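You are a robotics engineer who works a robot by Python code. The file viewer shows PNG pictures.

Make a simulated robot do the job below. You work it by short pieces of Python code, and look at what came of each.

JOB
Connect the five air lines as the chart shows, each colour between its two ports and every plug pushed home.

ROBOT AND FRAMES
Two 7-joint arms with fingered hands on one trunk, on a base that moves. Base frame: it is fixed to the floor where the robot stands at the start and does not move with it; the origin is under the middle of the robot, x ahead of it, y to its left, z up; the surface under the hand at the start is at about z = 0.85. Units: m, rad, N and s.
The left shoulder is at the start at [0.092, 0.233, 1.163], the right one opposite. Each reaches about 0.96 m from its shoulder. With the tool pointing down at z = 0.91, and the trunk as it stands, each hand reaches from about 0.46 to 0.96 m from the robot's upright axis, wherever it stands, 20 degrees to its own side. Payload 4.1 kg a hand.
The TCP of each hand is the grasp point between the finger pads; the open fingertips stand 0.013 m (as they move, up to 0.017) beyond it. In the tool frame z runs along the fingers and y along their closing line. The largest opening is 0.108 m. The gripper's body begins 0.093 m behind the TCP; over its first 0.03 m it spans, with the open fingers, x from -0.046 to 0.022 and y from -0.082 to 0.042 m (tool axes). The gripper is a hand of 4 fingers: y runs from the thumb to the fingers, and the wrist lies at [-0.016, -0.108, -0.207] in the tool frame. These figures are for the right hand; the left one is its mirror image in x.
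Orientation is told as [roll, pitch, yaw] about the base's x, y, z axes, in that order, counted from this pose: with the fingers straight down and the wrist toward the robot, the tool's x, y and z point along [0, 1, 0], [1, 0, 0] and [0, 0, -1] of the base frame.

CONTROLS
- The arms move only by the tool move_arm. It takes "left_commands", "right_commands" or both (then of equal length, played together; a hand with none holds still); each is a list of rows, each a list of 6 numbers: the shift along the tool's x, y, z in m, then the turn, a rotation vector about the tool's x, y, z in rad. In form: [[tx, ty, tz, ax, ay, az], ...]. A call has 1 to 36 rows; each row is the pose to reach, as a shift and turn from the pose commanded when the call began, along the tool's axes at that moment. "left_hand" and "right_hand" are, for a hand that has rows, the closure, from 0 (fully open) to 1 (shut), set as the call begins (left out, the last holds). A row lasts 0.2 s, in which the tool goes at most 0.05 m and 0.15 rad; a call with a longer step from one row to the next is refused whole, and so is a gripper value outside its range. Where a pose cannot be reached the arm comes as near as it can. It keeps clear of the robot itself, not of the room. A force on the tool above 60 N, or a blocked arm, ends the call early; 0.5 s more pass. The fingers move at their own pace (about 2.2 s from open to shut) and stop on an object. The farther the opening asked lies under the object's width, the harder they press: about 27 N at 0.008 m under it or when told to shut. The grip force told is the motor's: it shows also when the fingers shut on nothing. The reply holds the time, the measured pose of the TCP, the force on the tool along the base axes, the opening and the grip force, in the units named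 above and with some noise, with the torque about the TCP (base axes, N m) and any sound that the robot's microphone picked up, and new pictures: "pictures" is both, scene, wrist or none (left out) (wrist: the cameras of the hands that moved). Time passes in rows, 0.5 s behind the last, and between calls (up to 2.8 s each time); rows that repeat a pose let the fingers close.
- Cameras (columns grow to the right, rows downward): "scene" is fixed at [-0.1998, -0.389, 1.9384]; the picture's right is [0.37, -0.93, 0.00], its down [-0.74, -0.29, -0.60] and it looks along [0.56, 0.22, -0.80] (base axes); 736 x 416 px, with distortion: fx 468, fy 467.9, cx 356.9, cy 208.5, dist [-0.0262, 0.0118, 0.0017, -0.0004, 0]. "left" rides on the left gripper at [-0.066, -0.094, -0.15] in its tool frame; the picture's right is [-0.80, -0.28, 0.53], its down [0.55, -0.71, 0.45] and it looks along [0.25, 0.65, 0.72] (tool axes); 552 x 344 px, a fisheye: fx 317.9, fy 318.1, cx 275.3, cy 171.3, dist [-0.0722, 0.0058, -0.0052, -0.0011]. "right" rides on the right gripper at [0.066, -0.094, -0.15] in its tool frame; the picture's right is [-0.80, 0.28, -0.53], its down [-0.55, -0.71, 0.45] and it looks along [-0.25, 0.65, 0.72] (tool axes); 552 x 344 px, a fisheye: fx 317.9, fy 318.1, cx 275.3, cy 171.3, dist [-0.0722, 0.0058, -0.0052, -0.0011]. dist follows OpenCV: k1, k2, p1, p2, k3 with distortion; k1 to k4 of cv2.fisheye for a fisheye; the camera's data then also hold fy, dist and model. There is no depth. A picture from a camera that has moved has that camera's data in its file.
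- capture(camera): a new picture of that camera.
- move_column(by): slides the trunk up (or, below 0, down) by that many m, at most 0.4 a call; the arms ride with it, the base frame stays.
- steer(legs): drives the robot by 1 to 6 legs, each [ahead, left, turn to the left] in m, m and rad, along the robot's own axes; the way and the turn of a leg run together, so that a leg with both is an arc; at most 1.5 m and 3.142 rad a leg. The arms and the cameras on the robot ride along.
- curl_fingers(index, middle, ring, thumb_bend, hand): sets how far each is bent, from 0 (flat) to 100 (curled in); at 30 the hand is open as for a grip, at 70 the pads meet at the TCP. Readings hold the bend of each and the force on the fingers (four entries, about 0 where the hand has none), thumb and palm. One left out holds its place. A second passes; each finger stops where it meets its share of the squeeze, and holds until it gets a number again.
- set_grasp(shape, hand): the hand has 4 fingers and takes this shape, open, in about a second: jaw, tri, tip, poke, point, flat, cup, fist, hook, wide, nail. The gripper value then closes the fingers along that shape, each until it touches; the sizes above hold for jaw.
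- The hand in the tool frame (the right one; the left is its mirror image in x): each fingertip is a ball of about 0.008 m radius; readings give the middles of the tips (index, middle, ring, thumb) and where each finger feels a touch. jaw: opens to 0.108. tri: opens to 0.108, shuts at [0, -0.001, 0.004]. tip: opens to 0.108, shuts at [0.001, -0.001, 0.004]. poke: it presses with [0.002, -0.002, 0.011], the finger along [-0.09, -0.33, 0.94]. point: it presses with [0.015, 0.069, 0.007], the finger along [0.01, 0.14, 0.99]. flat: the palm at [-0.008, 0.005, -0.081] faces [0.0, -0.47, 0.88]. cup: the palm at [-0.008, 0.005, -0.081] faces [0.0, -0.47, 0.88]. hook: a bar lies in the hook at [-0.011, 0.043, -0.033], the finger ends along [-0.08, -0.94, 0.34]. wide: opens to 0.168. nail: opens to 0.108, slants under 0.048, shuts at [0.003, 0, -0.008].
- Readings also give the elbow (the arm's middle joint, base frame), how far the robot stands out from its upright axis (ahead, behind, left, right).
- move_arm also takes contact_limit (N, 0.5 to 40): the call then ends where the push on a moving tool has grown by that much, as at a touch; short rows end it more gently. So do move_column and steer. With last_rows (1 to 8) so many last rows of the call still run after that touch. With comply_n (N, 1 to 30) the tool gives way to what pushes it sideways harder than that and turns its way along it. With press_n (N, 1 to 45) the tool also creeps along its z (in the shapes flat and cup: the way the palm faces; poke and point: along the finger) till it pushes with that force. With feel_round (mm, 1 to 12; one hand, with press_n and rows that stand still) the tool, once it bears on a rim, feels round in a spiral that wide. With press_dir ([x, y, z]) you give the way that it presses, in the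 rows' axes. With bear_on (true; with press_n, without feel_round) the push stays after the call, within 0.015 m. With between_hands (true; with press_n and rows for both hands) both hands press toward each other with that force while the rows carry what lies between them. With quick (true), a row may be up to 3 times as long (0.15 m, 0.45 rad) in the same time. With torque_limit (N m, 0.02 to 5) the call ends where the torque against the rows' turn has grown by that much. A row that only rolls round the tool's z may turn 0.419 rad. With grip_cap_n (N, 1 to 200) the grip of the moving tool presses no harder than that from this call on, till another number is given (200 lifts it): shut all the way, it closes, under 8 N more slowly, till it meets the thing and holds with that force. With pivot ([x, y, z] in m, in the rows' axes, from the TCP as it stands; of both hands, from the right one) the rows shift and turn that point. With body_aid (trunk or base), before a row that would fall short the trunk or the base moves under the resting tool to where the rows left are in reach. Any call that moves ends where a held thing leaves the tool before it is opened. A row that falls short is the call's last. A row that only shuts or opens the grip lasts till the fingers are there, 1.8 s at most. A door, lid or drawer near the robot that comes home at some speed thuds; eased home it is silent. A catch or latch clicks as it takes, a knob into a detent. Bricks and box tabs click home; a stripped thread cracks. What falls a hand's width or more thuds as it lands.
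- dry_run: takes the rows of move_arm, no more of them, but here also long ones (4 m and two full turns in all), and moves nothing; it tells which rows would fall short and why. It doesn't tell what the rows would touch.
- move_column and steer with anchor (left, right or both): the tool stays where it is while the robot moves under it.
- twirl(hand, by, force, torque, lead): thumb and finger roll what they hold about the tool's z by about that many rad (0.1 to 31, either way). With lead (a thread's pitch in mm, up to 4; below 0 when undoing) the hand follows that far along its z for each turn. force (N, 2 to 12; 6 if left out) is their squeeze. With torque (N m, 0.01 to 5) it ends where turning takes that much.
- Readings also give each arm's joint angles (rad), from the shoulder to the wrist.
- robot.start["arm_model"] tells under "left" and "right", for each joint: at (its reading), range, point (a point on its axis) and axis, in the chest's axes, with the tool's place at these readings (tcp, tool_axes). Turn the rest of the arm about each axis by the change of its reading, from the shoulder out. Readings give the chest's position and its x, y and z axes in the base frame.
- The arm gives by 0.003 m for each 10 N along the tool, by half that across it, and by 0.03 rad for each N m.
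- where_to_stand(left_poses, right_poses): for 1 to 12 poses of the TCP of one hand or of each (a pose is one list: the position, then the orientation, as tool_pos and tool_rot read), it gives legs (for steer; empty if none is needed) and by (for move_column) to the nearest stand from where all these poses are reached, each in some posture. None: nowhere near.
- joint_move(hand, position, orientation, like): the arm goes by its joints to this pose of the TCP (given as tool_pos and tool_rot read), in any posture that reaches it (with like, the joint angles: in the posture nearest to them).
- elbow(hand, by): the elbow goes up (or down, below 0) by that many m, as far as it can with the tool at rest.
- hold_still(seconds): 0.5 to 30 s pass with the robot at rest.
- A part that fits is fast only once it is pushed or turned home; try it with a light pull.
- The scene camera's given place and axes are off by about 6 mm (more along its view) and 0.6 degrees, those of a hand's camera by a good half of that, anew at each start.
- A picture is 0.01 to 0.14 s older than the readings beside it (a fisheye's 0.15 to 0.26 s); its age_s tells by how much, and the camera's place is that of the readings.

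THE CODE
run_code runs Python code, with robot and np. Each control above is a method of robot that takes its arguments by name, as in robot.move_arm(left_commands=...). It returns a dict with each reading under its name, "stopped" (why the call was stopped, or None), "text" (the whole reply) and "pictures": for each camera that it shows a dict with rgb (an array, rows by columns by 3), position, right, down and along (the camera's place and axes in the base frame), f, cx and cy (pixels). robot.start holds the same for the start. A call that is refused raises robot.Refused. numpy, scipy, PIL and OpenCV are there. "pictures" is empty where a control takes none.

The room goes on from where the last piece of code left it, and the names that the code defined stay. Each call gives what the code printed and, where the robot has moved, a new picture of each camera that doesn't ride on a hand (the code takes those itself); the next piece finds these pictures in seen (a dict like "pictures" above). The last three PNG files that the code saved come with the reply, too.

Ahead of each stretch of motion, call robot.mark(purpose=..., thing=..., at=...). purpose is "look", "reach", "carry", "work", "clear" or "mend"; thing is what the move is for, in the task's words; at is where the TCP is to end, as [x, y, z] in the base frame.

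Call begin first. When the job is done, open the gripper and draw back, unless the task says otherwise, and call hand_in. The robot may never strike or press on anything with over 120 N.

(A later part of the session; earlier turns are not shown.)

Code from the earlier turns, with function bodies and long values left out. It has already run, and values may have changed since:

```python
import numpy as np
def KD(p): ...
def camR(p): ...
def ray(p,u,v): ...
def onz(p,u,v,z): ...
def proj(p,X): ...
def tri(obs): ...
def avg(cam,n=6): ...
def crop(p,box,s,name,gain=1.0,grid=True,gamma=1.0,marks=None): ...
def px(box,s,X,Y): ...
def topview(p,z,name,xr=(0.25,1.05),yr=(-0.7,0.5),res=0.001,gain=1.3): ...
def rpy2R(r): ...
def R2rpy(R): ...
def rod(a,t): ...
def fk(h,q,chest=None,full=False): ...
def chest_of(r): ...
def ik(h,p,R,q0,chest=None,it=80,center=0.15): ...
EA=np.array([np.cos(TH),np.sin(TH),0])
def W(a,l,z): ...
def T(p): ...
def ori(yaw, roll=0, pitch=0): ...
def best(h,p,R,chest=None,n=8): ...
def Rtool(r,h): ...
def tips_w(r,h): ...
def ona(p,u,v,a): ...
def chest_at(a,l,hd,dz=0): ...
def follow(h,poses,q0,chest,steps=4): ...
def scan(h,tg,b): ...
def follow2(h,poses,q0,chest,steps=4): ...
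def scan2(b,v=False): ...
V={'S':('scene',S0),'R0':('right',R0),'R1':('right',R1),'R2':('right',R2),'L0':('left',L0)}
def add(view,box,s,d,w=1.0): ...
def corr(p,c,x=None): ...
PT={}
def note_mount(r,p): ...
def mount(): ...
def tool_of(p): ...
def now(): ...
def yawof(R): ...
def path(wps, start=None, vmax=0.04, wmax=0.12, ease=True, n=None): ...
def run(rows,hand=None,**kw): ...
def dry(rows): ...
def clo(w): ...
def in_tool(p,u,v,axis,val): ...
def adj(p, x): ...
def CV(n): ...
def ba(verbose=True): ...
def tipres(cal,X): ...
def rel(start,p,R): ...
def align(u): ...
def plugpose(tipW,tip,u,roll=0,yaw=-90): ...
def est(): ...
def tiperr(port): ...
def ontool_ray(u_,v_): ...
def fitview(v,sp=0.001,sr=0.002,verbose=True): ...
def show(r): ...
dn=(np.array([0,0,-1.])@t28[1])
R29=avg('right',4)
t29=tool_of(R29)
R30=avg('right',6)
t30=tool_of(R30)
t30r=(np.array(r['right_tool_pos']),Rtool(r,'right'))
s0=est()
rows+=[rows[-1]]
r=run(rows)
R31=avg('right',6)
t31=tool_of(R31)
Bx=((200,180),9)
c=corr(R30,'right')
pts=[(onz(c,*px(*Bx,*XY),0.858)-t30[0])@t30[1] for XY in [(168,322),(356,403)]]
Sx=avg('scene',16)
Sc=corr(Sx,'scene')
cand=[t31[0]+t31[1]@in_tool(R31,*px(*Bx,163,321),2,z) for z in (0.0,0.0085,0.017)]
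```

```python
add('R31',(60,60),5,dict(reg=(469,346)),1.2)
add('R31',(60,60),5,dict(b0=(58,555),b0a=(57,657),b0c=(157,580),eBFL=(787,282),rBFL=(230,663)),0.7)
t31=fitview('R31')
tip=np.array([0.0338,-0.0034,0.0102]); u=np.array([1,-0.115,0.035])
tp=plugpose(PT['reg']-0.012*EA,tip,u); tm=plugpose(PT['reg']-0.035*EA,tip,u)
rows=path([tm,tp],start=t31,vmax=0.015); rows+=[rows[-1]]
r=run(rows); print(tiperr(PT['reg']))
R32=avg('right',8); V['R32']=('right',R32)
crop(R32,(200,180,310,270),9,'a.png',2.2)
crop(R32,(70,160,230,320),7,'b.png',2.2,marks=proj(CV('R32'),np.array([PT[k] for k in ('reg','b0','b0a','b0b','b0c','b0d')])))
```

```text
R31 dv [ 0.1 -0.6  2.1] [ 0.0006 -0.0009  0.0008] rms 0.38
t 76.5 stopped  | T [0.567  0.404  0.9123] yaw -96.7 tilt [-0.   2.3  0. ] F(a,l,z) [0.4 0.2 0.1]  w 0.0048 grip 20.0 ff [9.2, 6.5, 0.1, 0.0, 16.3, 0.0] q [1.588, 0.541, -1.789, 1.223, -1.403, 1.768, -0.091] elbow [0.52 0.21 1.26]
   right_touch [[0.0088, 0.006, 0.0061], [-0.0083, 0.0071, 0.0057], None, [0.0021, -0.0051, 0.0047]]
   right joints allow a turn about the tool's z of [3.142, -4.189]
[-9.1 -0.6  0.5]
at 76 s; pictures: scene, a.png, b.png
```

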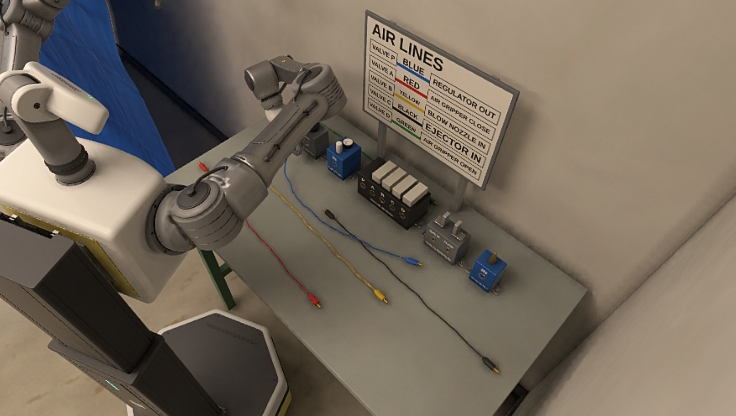

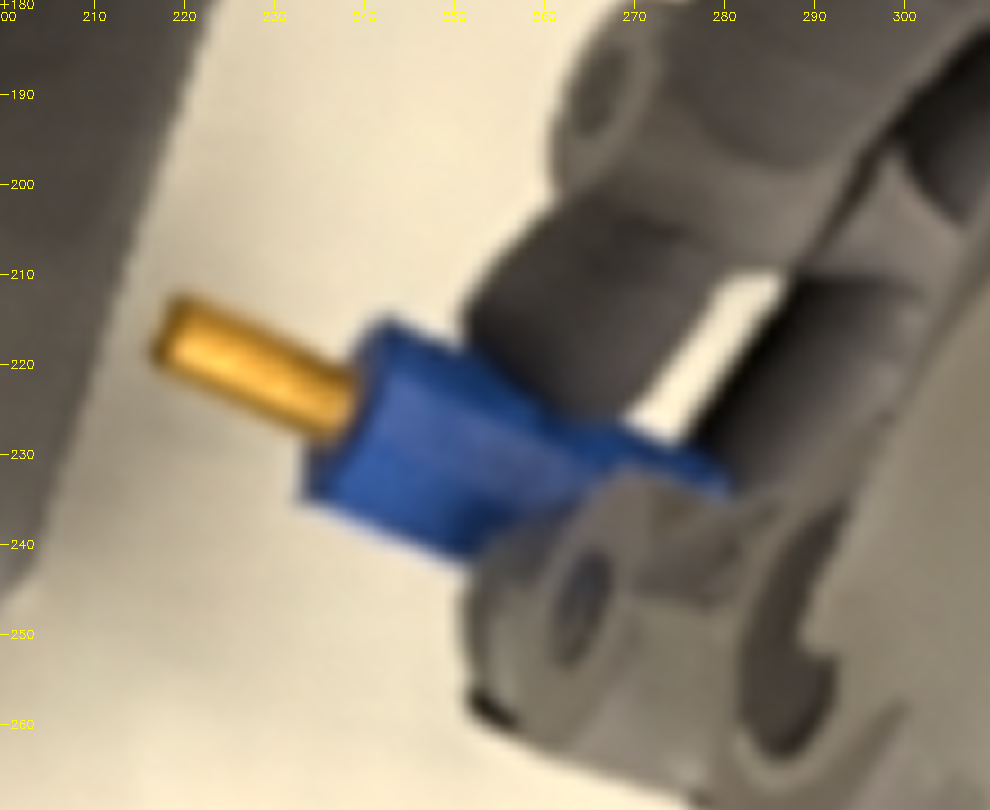

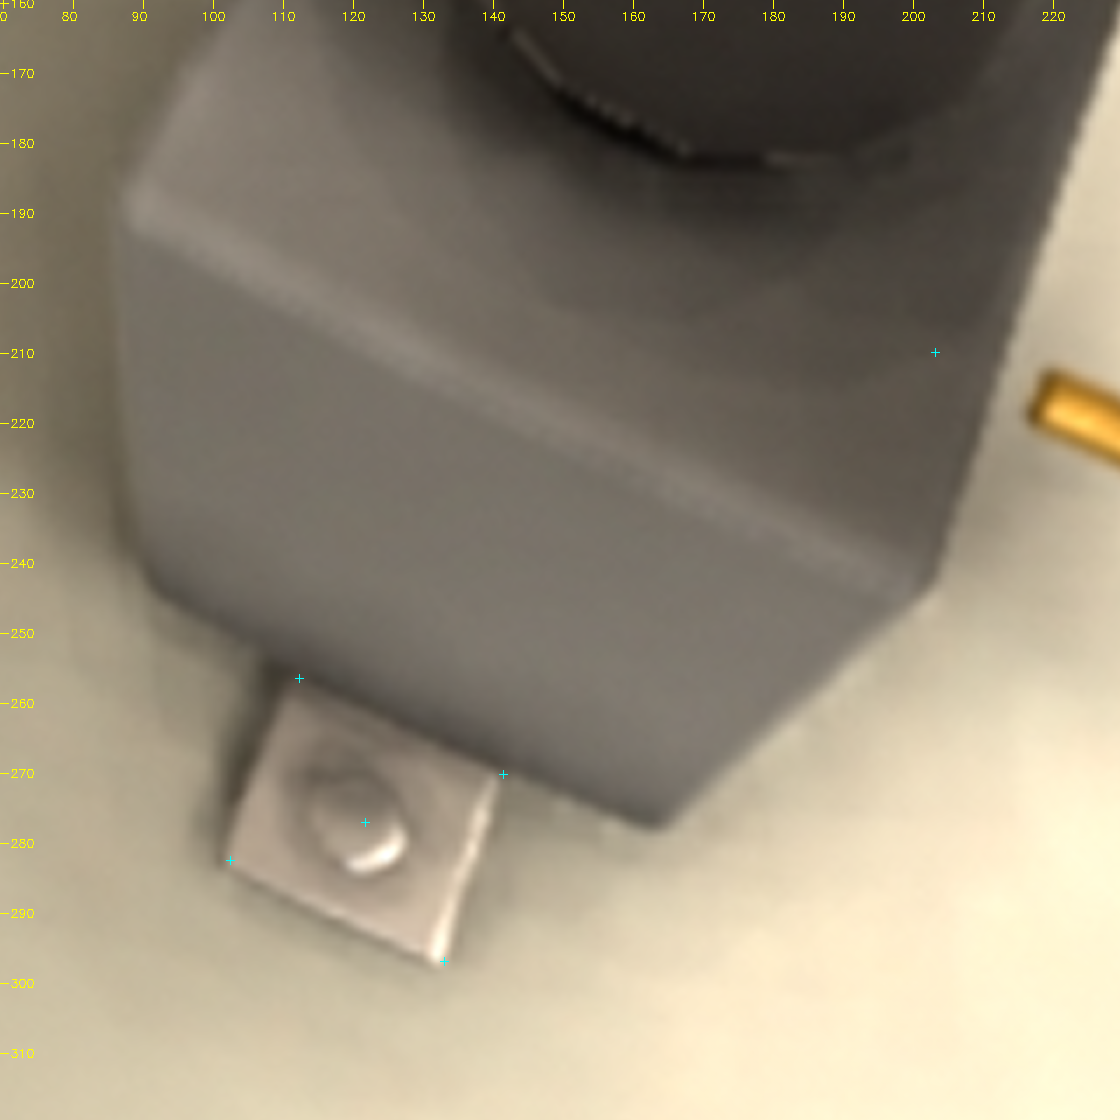

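```python
add('R32',(70,160),7,dict(b0=(359,823),b0a=(437,961),b0b=(225,864),b0c=(496,777),b0d=(291,680)))
add('R32',(70,160),7,dict(rBFL=(657,837),rTFL=(936,585),rTBL=(112,190)),0.4)
t32=fitview('R32'); e=T(t32[0]+t32[1]@tip-PT['reg']); print(e*1000)
robot.mark(purpose='work',thing='blue air line, plug into REGULATOR OUT',at=plugpose(PT['reg']+0.014*EA,tip,u)[0].tolist())
rows=[rel(t32,t32[0]+W(d-e[0],-e[1],-e[2]),t32[1]) for d in np.r_[-0.0075,-0.005,np.arange(-0.003,0.012,0.001)]]
r=run(rows,contact_limit=3); print(tiperr(PT['reg']))
R33=avg('right',8); V['R33']=('right',R33)
crop(R33,(200,180,310,270),9,'a.png',2.2)
crop(R33,(90,160,250,320),7,'b.png',2.2,marks=proj(CV('R33'),np.array([PT[k] for k in ('reg','b0','b0a','b0b','b0c','b0d')])))
```

```text
R32 dv [-0.5 -0.4 -0.2] [-0.0004  0.0004 -0.0004] rms 0.2
[-9.8944 -1.2915 -0.0654]
t 79.8 stopped stopped in row 14 (right hand): the force on the tool changed by as much as was asked; the | T [0.5806 0.4061 0.9103] yaw -96.7 tilt [-0.   2.3  0. ] F(a,l,z) [-0.5 -0.   0.9]  w 0.0048 grip 20.4 ff [10.2, 6.5, 0.1, 0.0, 15.9, 0.1] q [1.587, 0.531, -1.792, 1.171, -1.41, 1.77, -0.133] elbow [0.51 0.22 1.26]
   right_touch [[0.008, 0.0069, 0.0058], [-0.0083, 0.0072, 0.0058], None, [0.0012, -0.0045, 0.0052]]
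   right joints allow a turn about the tool's z of [3.142, -4.189]
   stopped in row 14 (right hand) the force on the tool changed by as much as was asked; the commanded pose now lies on the row's line, as far along as the tool got
[ 4.7  1.7 -1. ]
at 80 s; pictures: scene, a.png, b.png
```

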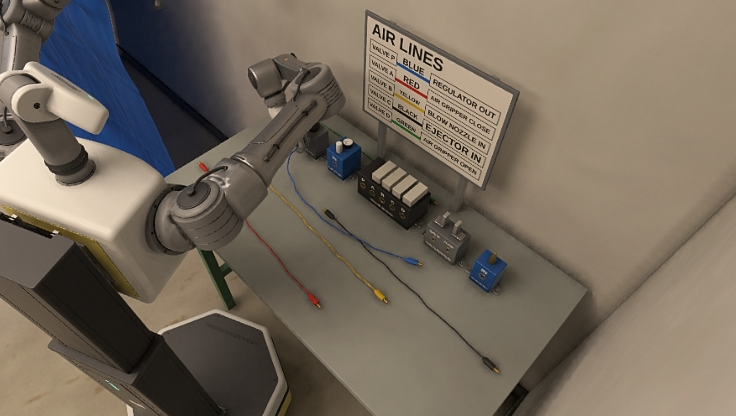

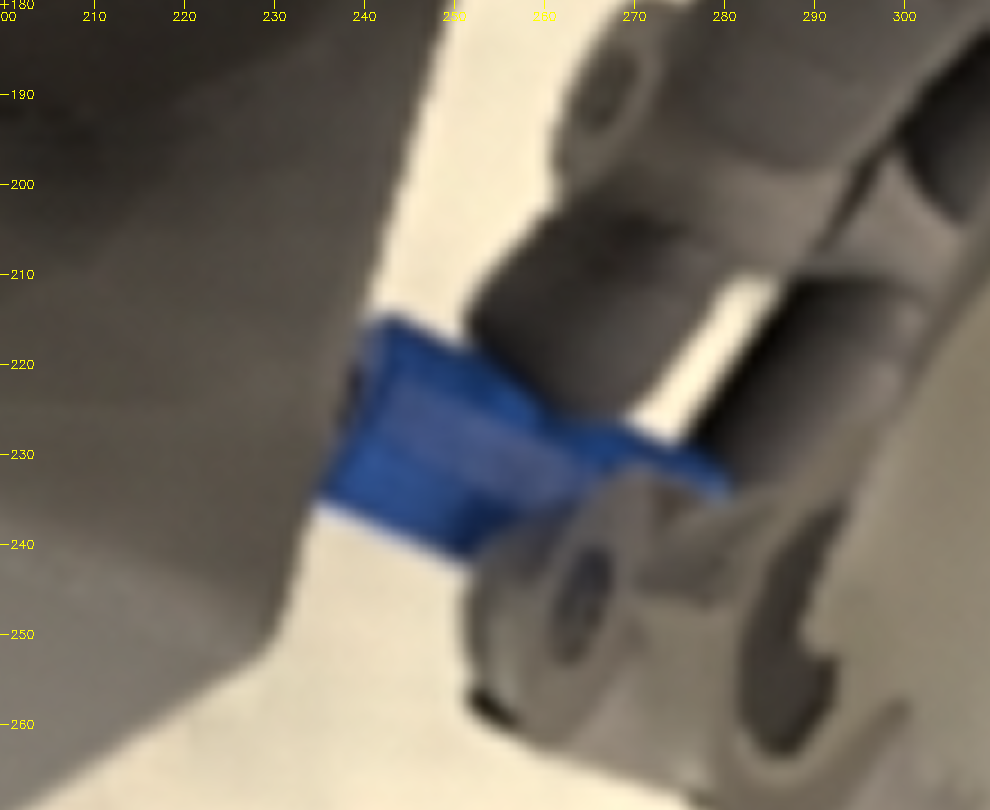

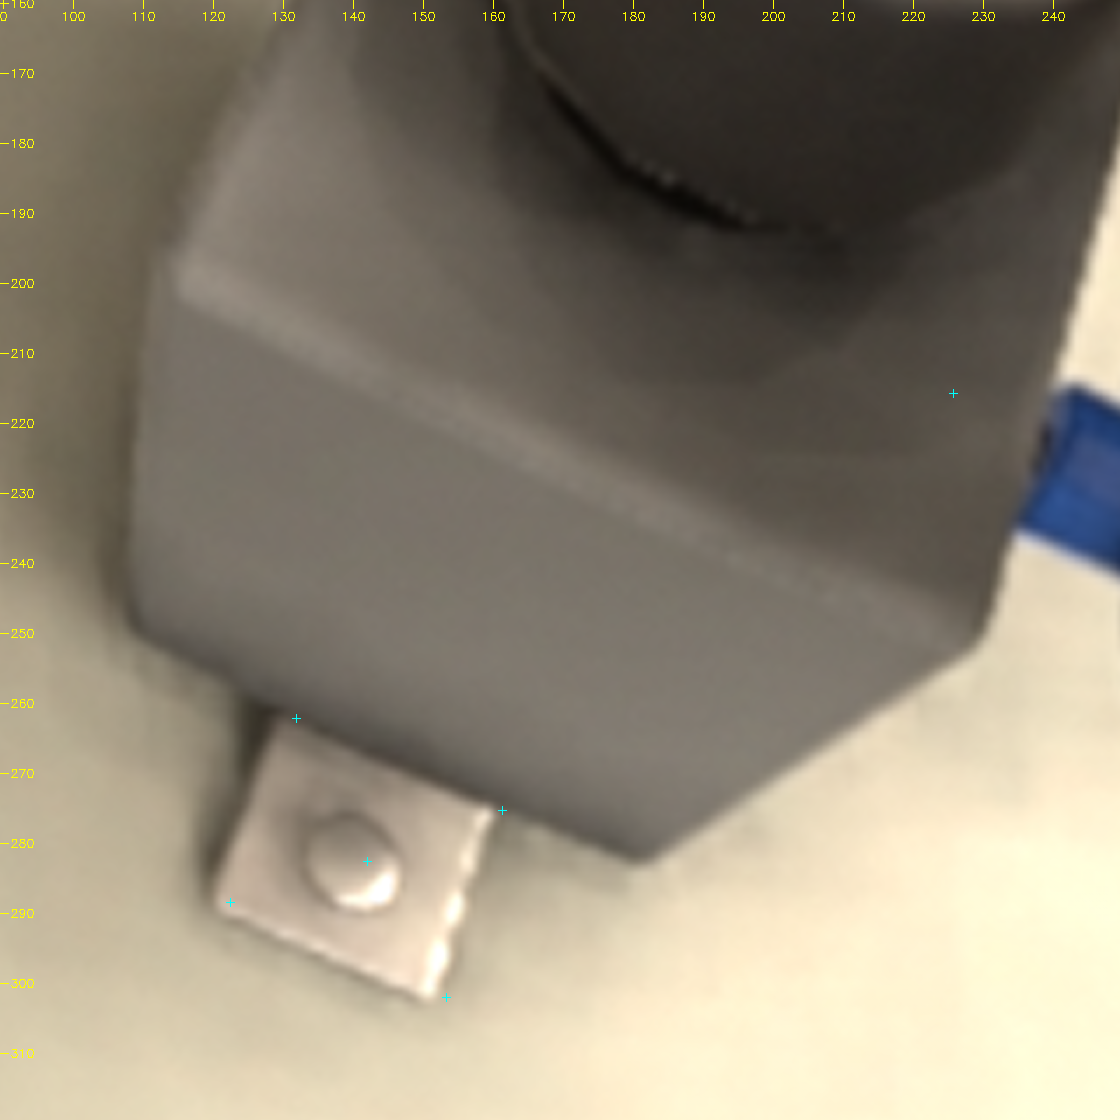

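```python
add('R33',(90,160),7,dict(b0=(352,862),b0a=(429,997),b0b=(216,903),b0c=(488,812),b0d=(283,720)))
add('R33',(90,160),7,dict(rBFL=(641,870),rTFL=(985,645),rTBL=(160,255)),0.4)
t33=fitview('R33'); e=T(t33[0]+t33[1]@tip-PT['reg']); print(e*1000, proj(CV('R33'),PT['reg']))
```

```text
R33 dv [-1.3 -0.7  0.5] [0.0001 0.0001 0.0005] rms 0.14
[ 3.5061  0.8518 -0.3254] [[223.2875 216.1039]]
at 80 s; pictures: none, as the robot has not moved
```

```python
s0=est(); pd=(EA@s0[1]).tolist()
r=run([[0]*6]*6,press_n=16,press_dir=pd,feel_round=2.5); print(tiperr(PT['reg'])); print(r['right_fingertips'])
print([l for l in r['text'].split('\n') if not l.startswith(('left','right_','chest','trunk','robot','stands'))])
R34=avg('right',8); V['R34']=('right',R34)
crop(R34,(200,180,310,270),9,'a.png',2.4)
crop(R34,(100,160,280,320),6,'b.png',2.2,marks=proj(CV('R34'),np.array([PT[k] for k in ('reg','b0','b0a','b0b','b0c','b0d')])))
```

```text
t 97.1 stopped  | T [0.5888 0.4047 0.9136] yaw -97.6 tilt [-1.1 -2.8  0. ] F(a,l,z) [-5.1  2.4  2.3] ('mean', array([-6.14, -1.01,  0.26])) w 0.0051 grip 20.7 ff [8.3, 9.5, 0.1, 0.0, 17.1, 0.0] q [1.564, 0.525, -1.778, 1.07, -1.374, 1.82, -0.25] elbow [0.51 0.22 1.25]
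   right_touch [[0.0084, 0.0041, 0.0062], [-0.0059, 0.0074, 0.0122], None, [0.0012, -0.0061, 0.0042]]
   right joints allow a turn about the tool's z of [3.316, -2.618]
   the right tool went since the first touch [0.0044, -0.0051, 0.0024]
[11.6 -1.4 -1.1]
[[0.0099, 0.0084, 0.004], [-0.009, 0.0099, 0.0043], [-0.0261, -0.0047, -0.0696], [0.0011, -0.0102, 0.003]]
['t: 97.1', "right joints allow a turn about the tool's z of: [3.316, -2.618]", 'the right tool went since the first touch: [0.0044, -0.0051, 0.0024]']
at 97 s; pictures: scene, a.png, b.png
```

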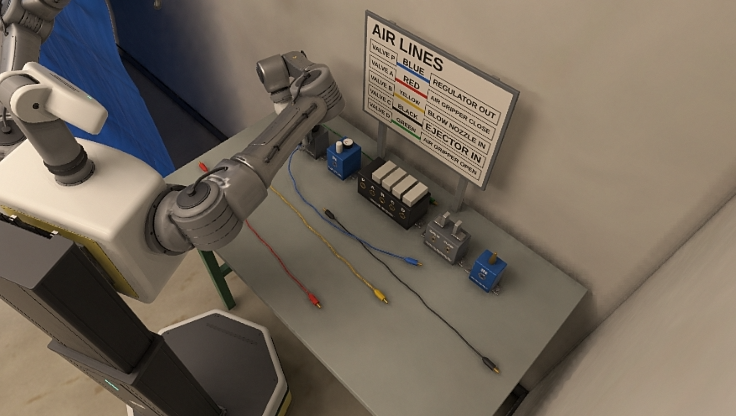

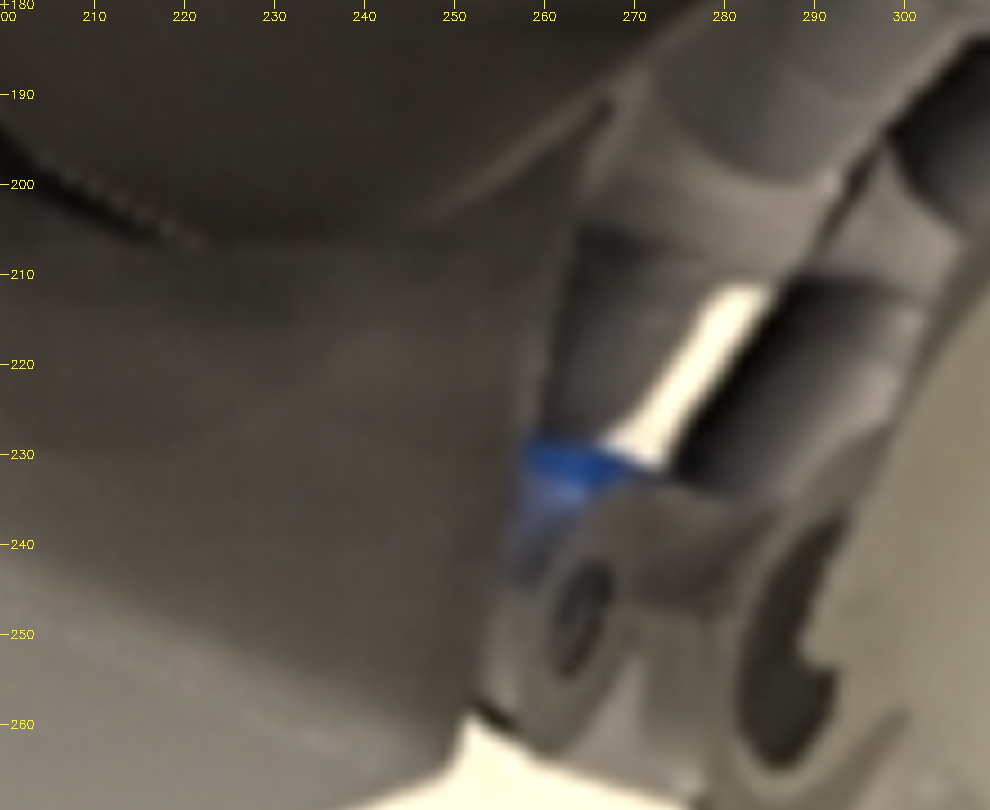

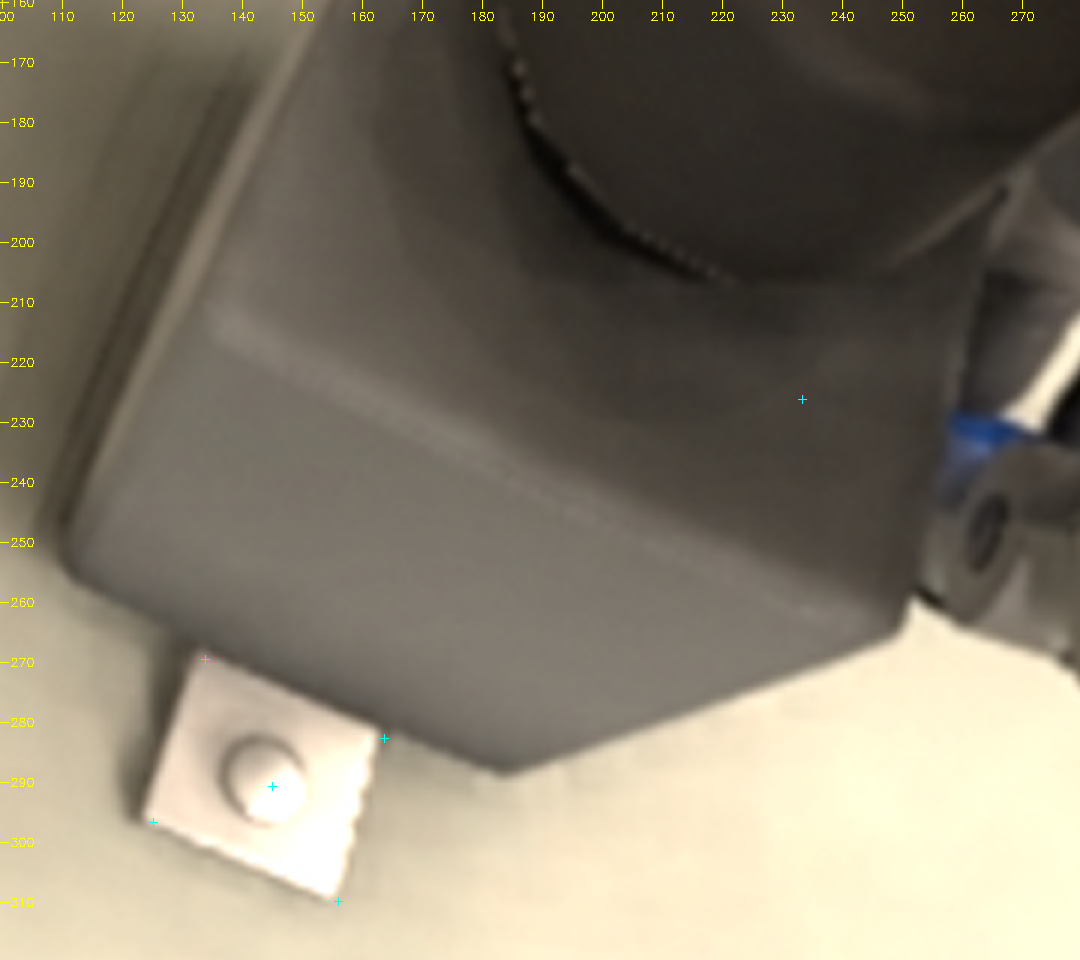

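```python
s0=est()
rows=[rel(s0,s0[0]+W(-d,0,0),s0[1]) for d in np.arange(0.001,0.0071,0.001)]
r=run(rows+[rows[-1]]*2,contact_limit=9); p,R=est(); print('travel',T(p-s0[0])*1000); print(r['right_fingertips'])
R35=avg('right',8); V['R35']=('right',R35)
crop(R35,(200,180,310,270),9,'a.png',2.4)
Sx=avg('scene',16); crop(Sx,(280,125,330,170),20,'b.png',2.2)
```

```text
t 99.4 stopped  | T [0.583  0.4037 0.9142] yaw -97.6 tilt [-1.  -2.7  0. ] F(a,l,z) [0.6 0.7 3.3] ('mean', array([-0.5 ,  0.86,  3.96])) w 0.0021 grip 4.7 ff [1.7, 0.3, 0.1, 0.0, 3.6, 0.0] q [1.566, 0.531, -1.775, 1.096, -1.37, 1.819, -0.225] elbow [0.51 0.22 1.25]
   right_touch [[0.008, 0.0024, 0.0081], None, None, [0.0037, -0.0039, 0.0074]]
   right joints allow a turn about the tool's z of [3.316, -2.618]
travel [-5.7397 -0.3282  0.5862]
[[0.0095, 0.0073, 0.0038], [-0.0095, 0.0049, 0.0036], [-0.0268, -0.0071, -0.064], [0.0008, -0.0057, 0.0018]]
at 99 s; pictures: scene, a.png, b.png
```

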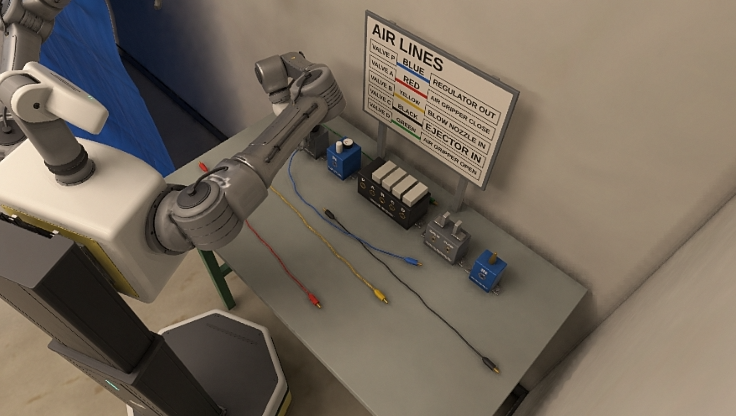

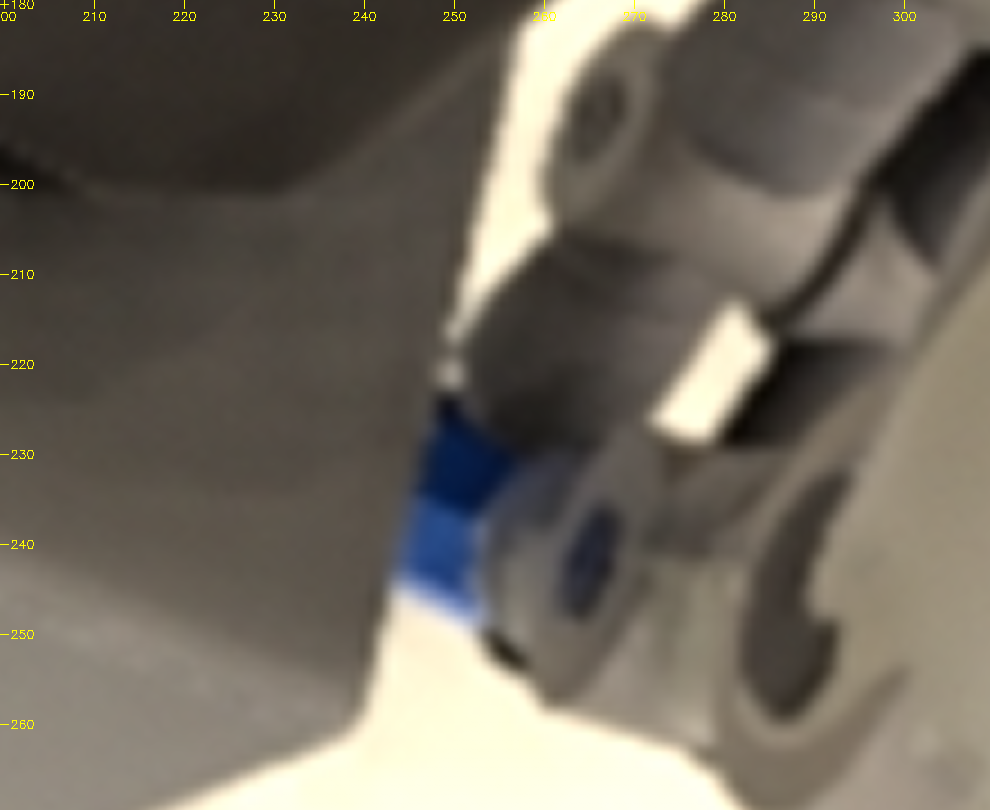

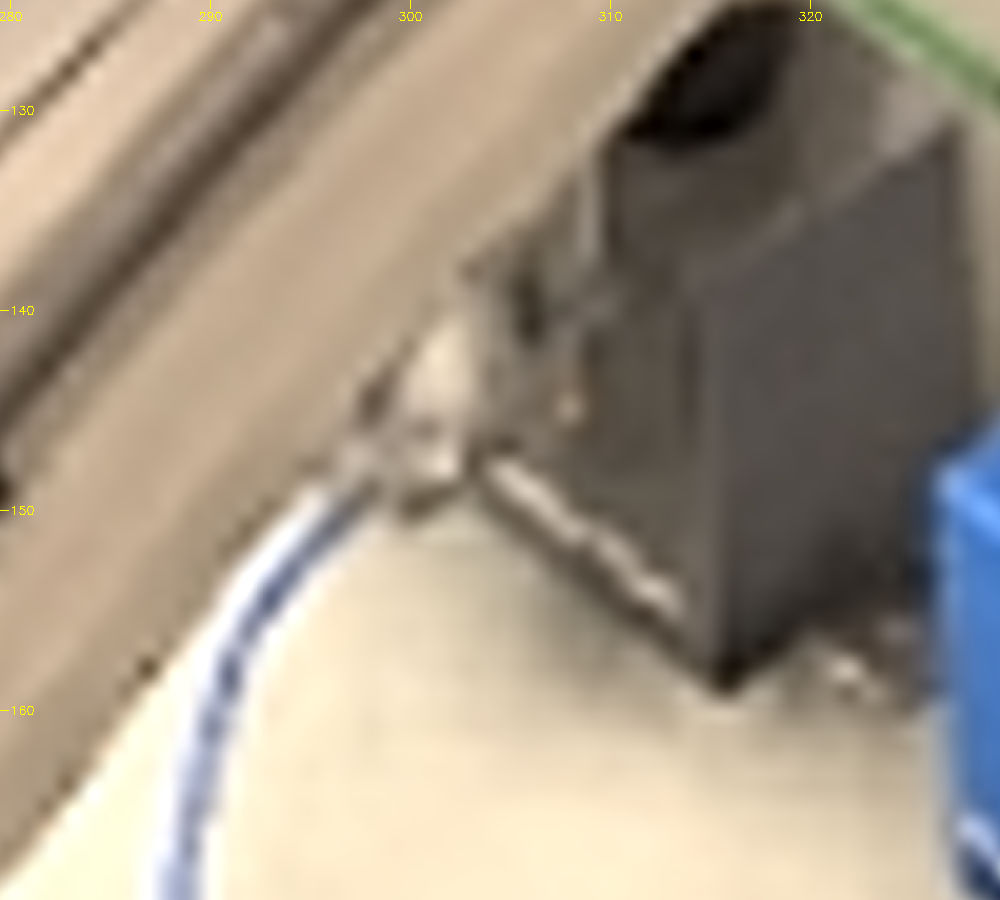

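```python
robot.mark(purpose='reach',thing='blue air line, plug in REGULATOR OUT',at=W(0.58,0.4037,0.905).tolist())
s0=est(); Rq=ori(-90,0,4)
rows=[[0]*6]+path([(W(0.578,0.4037,0.914),Rq),(W(0.578,0.4037,0.9055),Rq)],start=s0,vmax=0.006,wmax=0.08); rows+=[rows[-1]]
r=run(rows,clo(0.034)); print(r['right_fingertips'])
R36=avg('right',8); V['R36']=('right',R36)
axp=np.array([PT['reg']-d*EA for d in (0,0.01,0.02,0.03,0.04)])
crop(R36,(200,170,310,270),9,'a.png',2.4,marks=proj(CV('R36'),axp))
crop(R36,(90,160,250,320),7,'b.png',2.2,marks=proj(CV('R36'),np.array([PT[k] for k in ('reg','b0','b0a','b0b','b0c','b0d')])))
```

```text
t 101.9 stopped  | T [0.5776 0.4024 0.9051] yaw -90.0 tilt [-0.1  4.2 -0. ] F(a,l,z) [-0.6  0.1  0.2]  w 0.0311 grip 0.0 ff [0.0, 0.0, 0.0, 0.0, 0.1, 0.0] q [1.593, 0.541, -1.803, 1.255, -1.487, 1.735, -0.154] elbow [0.52 0.21 1.26]
   right joints allow a turn about the tool's z of [3.142, -4.014]
[[0.0104, 0.0238, 0.0053], [-0.0096, 0.024, 0.005], [-0.0272, -0.0068, -0.0598], [-0.002, -0.0256, 0.0031]]
at 102 s; pictures: scene, a.png, b.png
```

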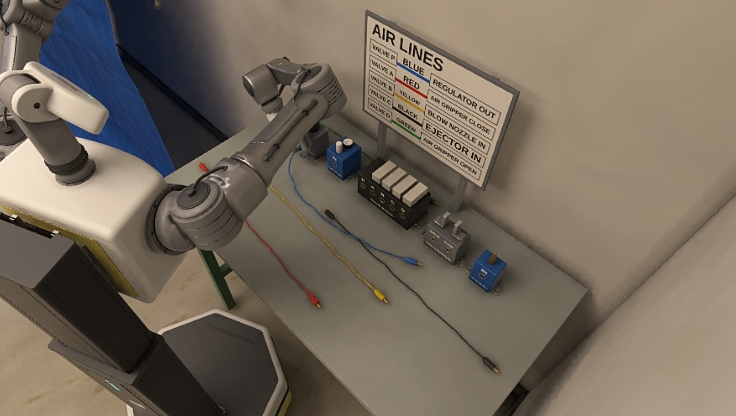

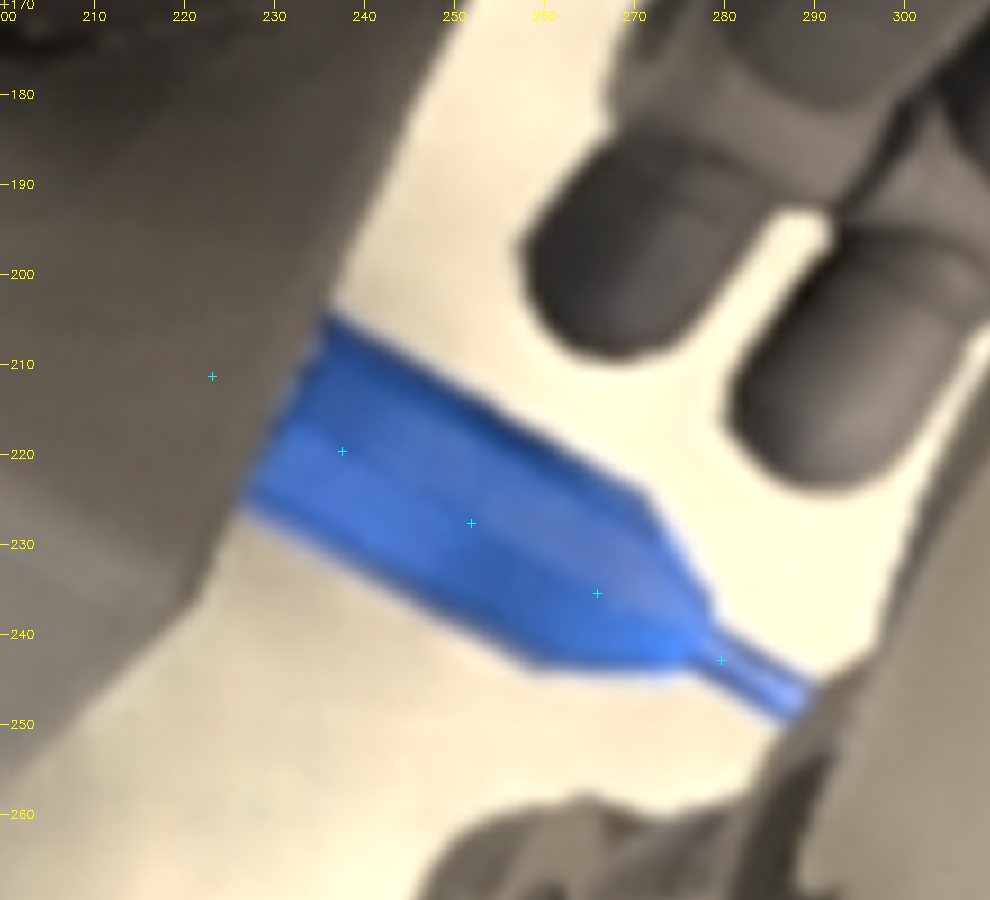

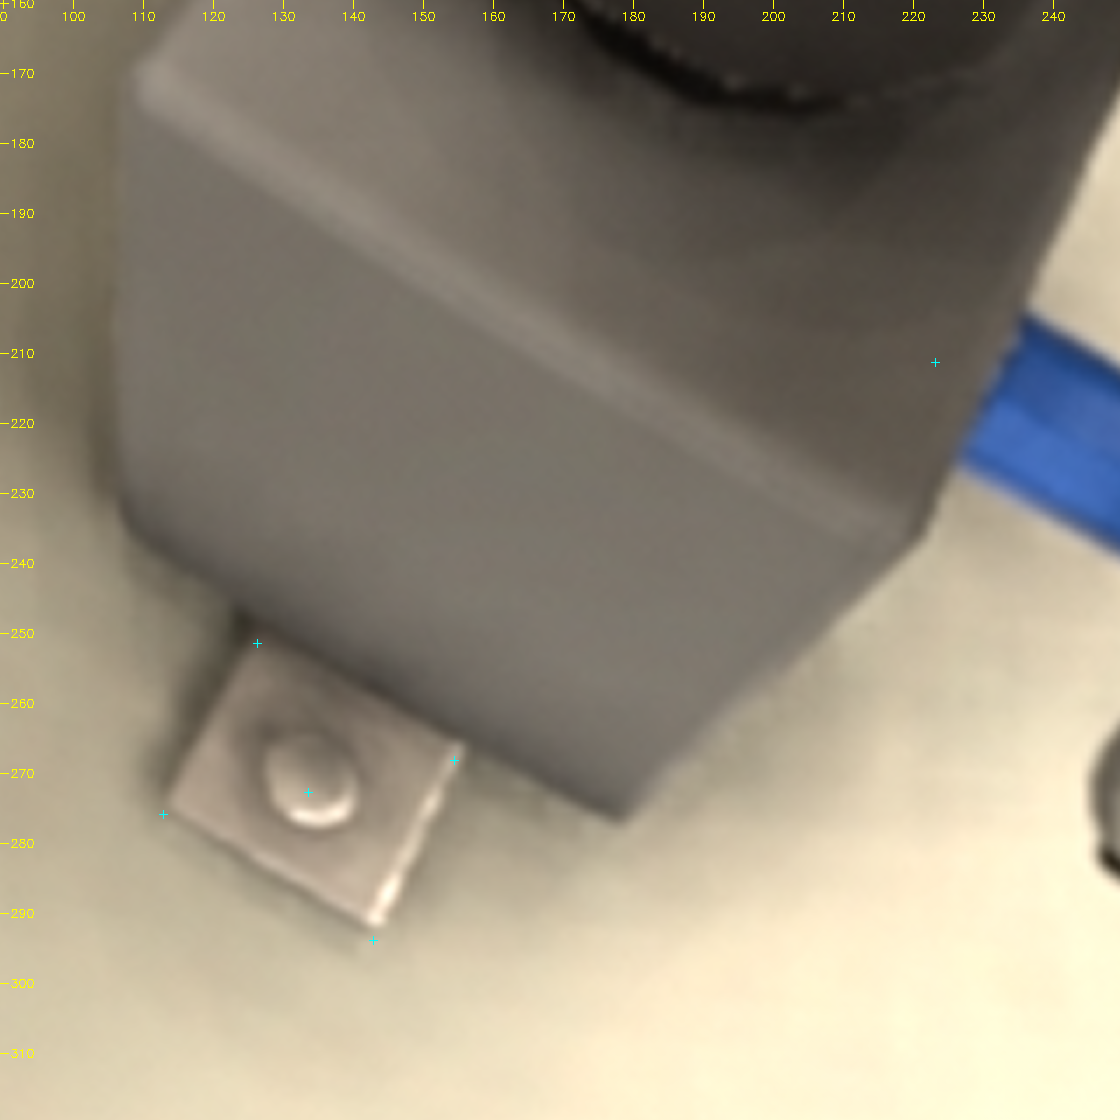

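```python
add('R36',(90,160),7,dict(b0=(311,780),b0a=(376,925),b0b=(167,801),b0c=(461,747),b0d=(260,630)))
add('R36',(90,160),7,dict(rBFL=(622,829),rTFL=(925,540),rTBL=(122,62)),0.4)
t36=fitview('R36')
def axis_depth(v,uv,port):
    o,d=ray(CV(v),*uv); A_=np.array([d,EA]).T; s=np.linalg.lstsq(A_,port-o,rcond=None)[0]
    return s[1],np.linalg.norm(o+d*s[0]-(port-s[1]*EA))
print('neck',axis_depth('R36',px((200,170),9,705,646),PT['reg']),'rear of straight part',axis_depth('R36',px((200,170),9,591,580),PT['reg']))
Rq=ori(-90,0,4)
tg=PT['reg']-0.0228*EA-Rq@np.array([0,0.0,0.0025])
rows=[rel(t36,(t36[0]+tg)/2,Rq),rel(t36,tg,Rq),rel(t36,tg,Rq)]
r=run(rows,clo(0.024))
r=run([[0]*6],1.0,grip_cap_n=26); print(r['right_fingertips'])
R37=avg('right',6); crop(R37,(200,170,310,270),9,'a.png',2.4)
s0=est(); print(T(s0[0]))
robot.mark(purpose='work',thing='blue air line, push plug home in REGULATOR OUT',at=(tg+0.003*EA).tolist())
rows=[rel(s0,s0[0]+d*EA,s0[1]) for d in np.arange(0.0015,0.0151,0.0012)]
r=run(rows,contact_limit=22); print('travel',T(est()[0]-s0[0])*1000); print(r['right_fingertips'])
print([l for l in r['text'].split('\n') if not l.startswith(('left','right_','chest','trunk','robot','stands'))])
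R38=avg('right',6); crop(R38,(200,170,310,270),9,'b.png',2.4)
```

```text
R36 dv [-0.2  1.2 -0.9] [0.     0.     0.0001] rms 0.21
neck (np.float64(0.0386211693211893), np.float64(0.001126357460618832)) rear of straight part (np.float64(0.029275074150030778), np.float64(0.0008987413234200987))
t 102.9 stopped  | T [0.5874 0.4029 0.9047] yaw -90.0 tilt [-0.1  4.2 -0. ] F(a,l,z) [-0.5  0.3  0.1]  w 0.0247 grip 0.1 ff [0.0, 0.0, 0.0, 0.0, 0.0, 0.0] q [1.593, 0.538, -1.805, 1.22, -1.492, 1.735, -0.187] elbow [0.51 0.21 1.26]
   right joints allow a turn about the tool's z of [3.316, -4.014]
t 104.6 stopped  | T [0.5872 0.4032 0.9048] yaw -89.8 tilt [ 0.   4.2 -0. ] F(a,l,z) [-1.5  0.1  0.2] ('mean', array([-0.29, -0.38,  0.13])) w 0.0118 grip 18.4 ff [7.7, 6.6, 0.0, 0.0, 15.7, 0.0] q [1.593, 0.538, -1.805, 1.22, -1.492, 1.735, -0.185] elbow [0.51 0.21 1.26]
   right_touch [[0.0101, 0.0067, 0.004], [-0.0078, 0.0075, 0.0055], None, [0.0006, -0.0075, 0.0028]]
   right joints allow a turn about the tool's z of [3.316, -4.014]
[[0.01, 0.0119, 0.0044], [-0.0103, 0.0115, 0.0042], [-0.0268, -0.0069, -0.0659], [0.0, -0.0129, 0.0027]]
[0.5868 0.404  0.9052]
t 107.5 stopped  | T [0.593  0.4034 0.905 ] yaw -89.7 tilt [-0.   3.6 -0. ] F(a,l,z) [-21.8  -2.8   1.4]  w 0.0094 grip 25.8 ff [11.9, 14.3, 0.0, 0.1, 23.5, 0.1] q [1.588, 0.531, -1.806, 1.175, -1.492, 1.738, -0.234] elbow [0.51 0.21 1.26]
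   right_touch [[0.0088, 0.0071, 0.0045], [-0.0078, 0.0066, 0.0043], None, [0.0001, -0.0068, 0.0025]]
   right joints allow a turn about the tool's z of [3.316, -4.014]
   heard snap
travel [ 6.7682 -0.451   0.3363]
[[0.008, 0.012, 0.0044], [-0.0076, 0.0124, 0.004], [-0.0274, -0.0053, -0.0705], [0.0004, -0.0117, 0.0012]]
['t: 107.5', "right joints allow a turn about the tool's z of: [3.316, -4.014]", 'heard: snap']
at 108 s; pictures: scene, a.png, b.png
```

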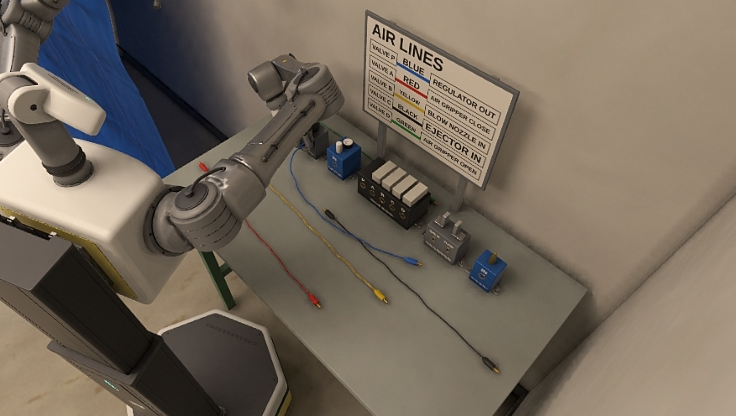

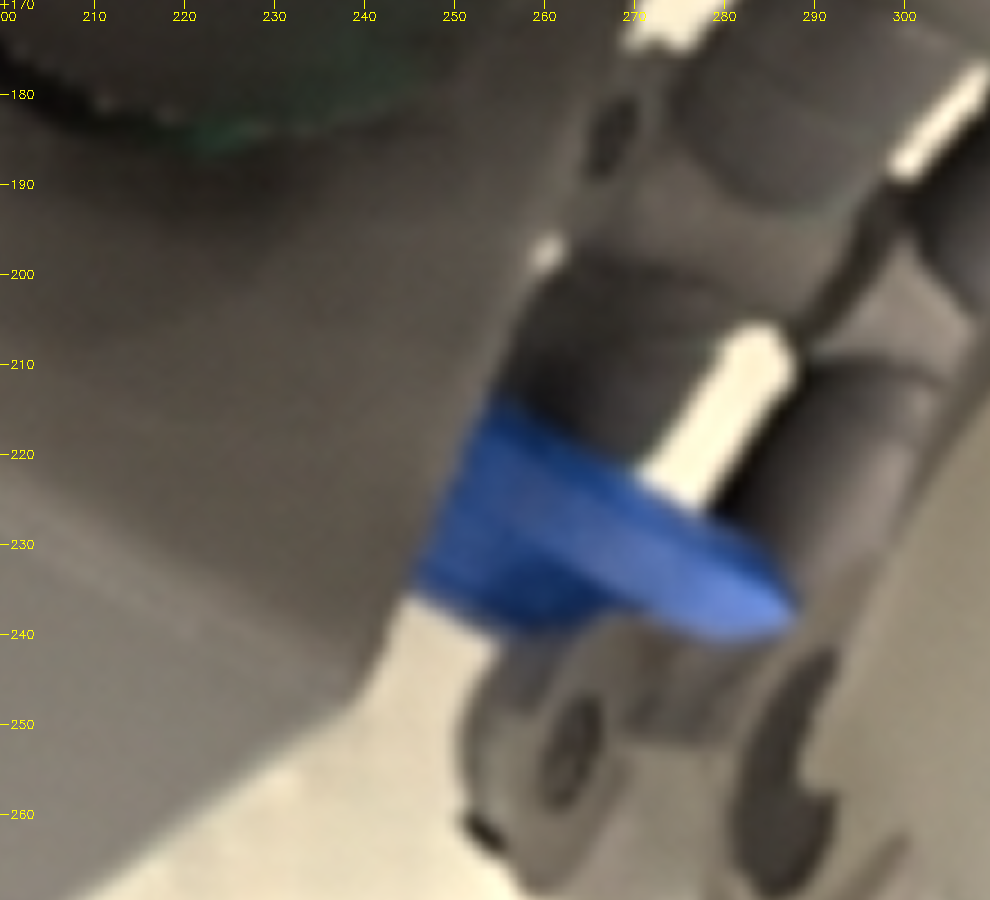

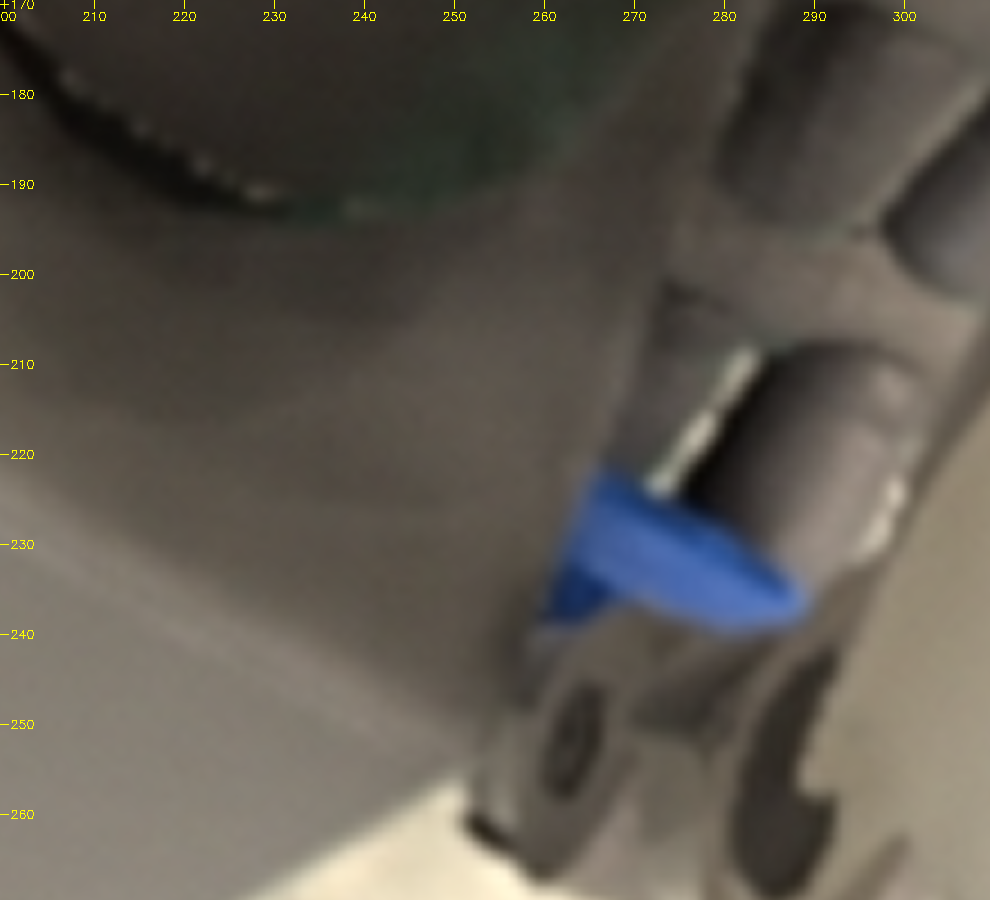

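```python
s0=est()
rows=[rel(s0,s0[0]-d*EA,s0[1]) for d in (0.004,0.008,0.0105,0.012,0.012,0.012)]
r=run(rows); print('travel',T(est()[0]-s0[0])*1000)
R39=avg('right',6); crop(R39,(200,170,310,270),9,'a.png',2.4)
S_=avg('scene',10); topview(corr(S_,'scene'),0.853,'b.png')
```

```text
t 109.2 stopped  | T [0.5916 0.4026 0.9057] yaw -89.6 tilt [0.  4.2 0. ] F(a,l,z) [ 3.8  1.  -0.2] ('mean', array([3.94, 1.31, 0.21])) w 0.01 grip 25.6 ff [10.6, 9.5, 0.0, 0.0, 22.6, 0.0] q [1.593, 0.539, -1.805, 1.211, -1.496, 1.737, -0.197] elbow [0.51 0.21 1.26]
   right_touch [[0.0094, 0.0064, 0.0038], [-0.007, 0.0069, 0.0043], None, [0.001, -0.0073, 0.0031]]
   right joints allow a turn about the tool's z of [3.316, -4.014]
travel [-1.478  -0.5295  0.0322]
at 109 s; pictures: scene, a.png, b.png
```

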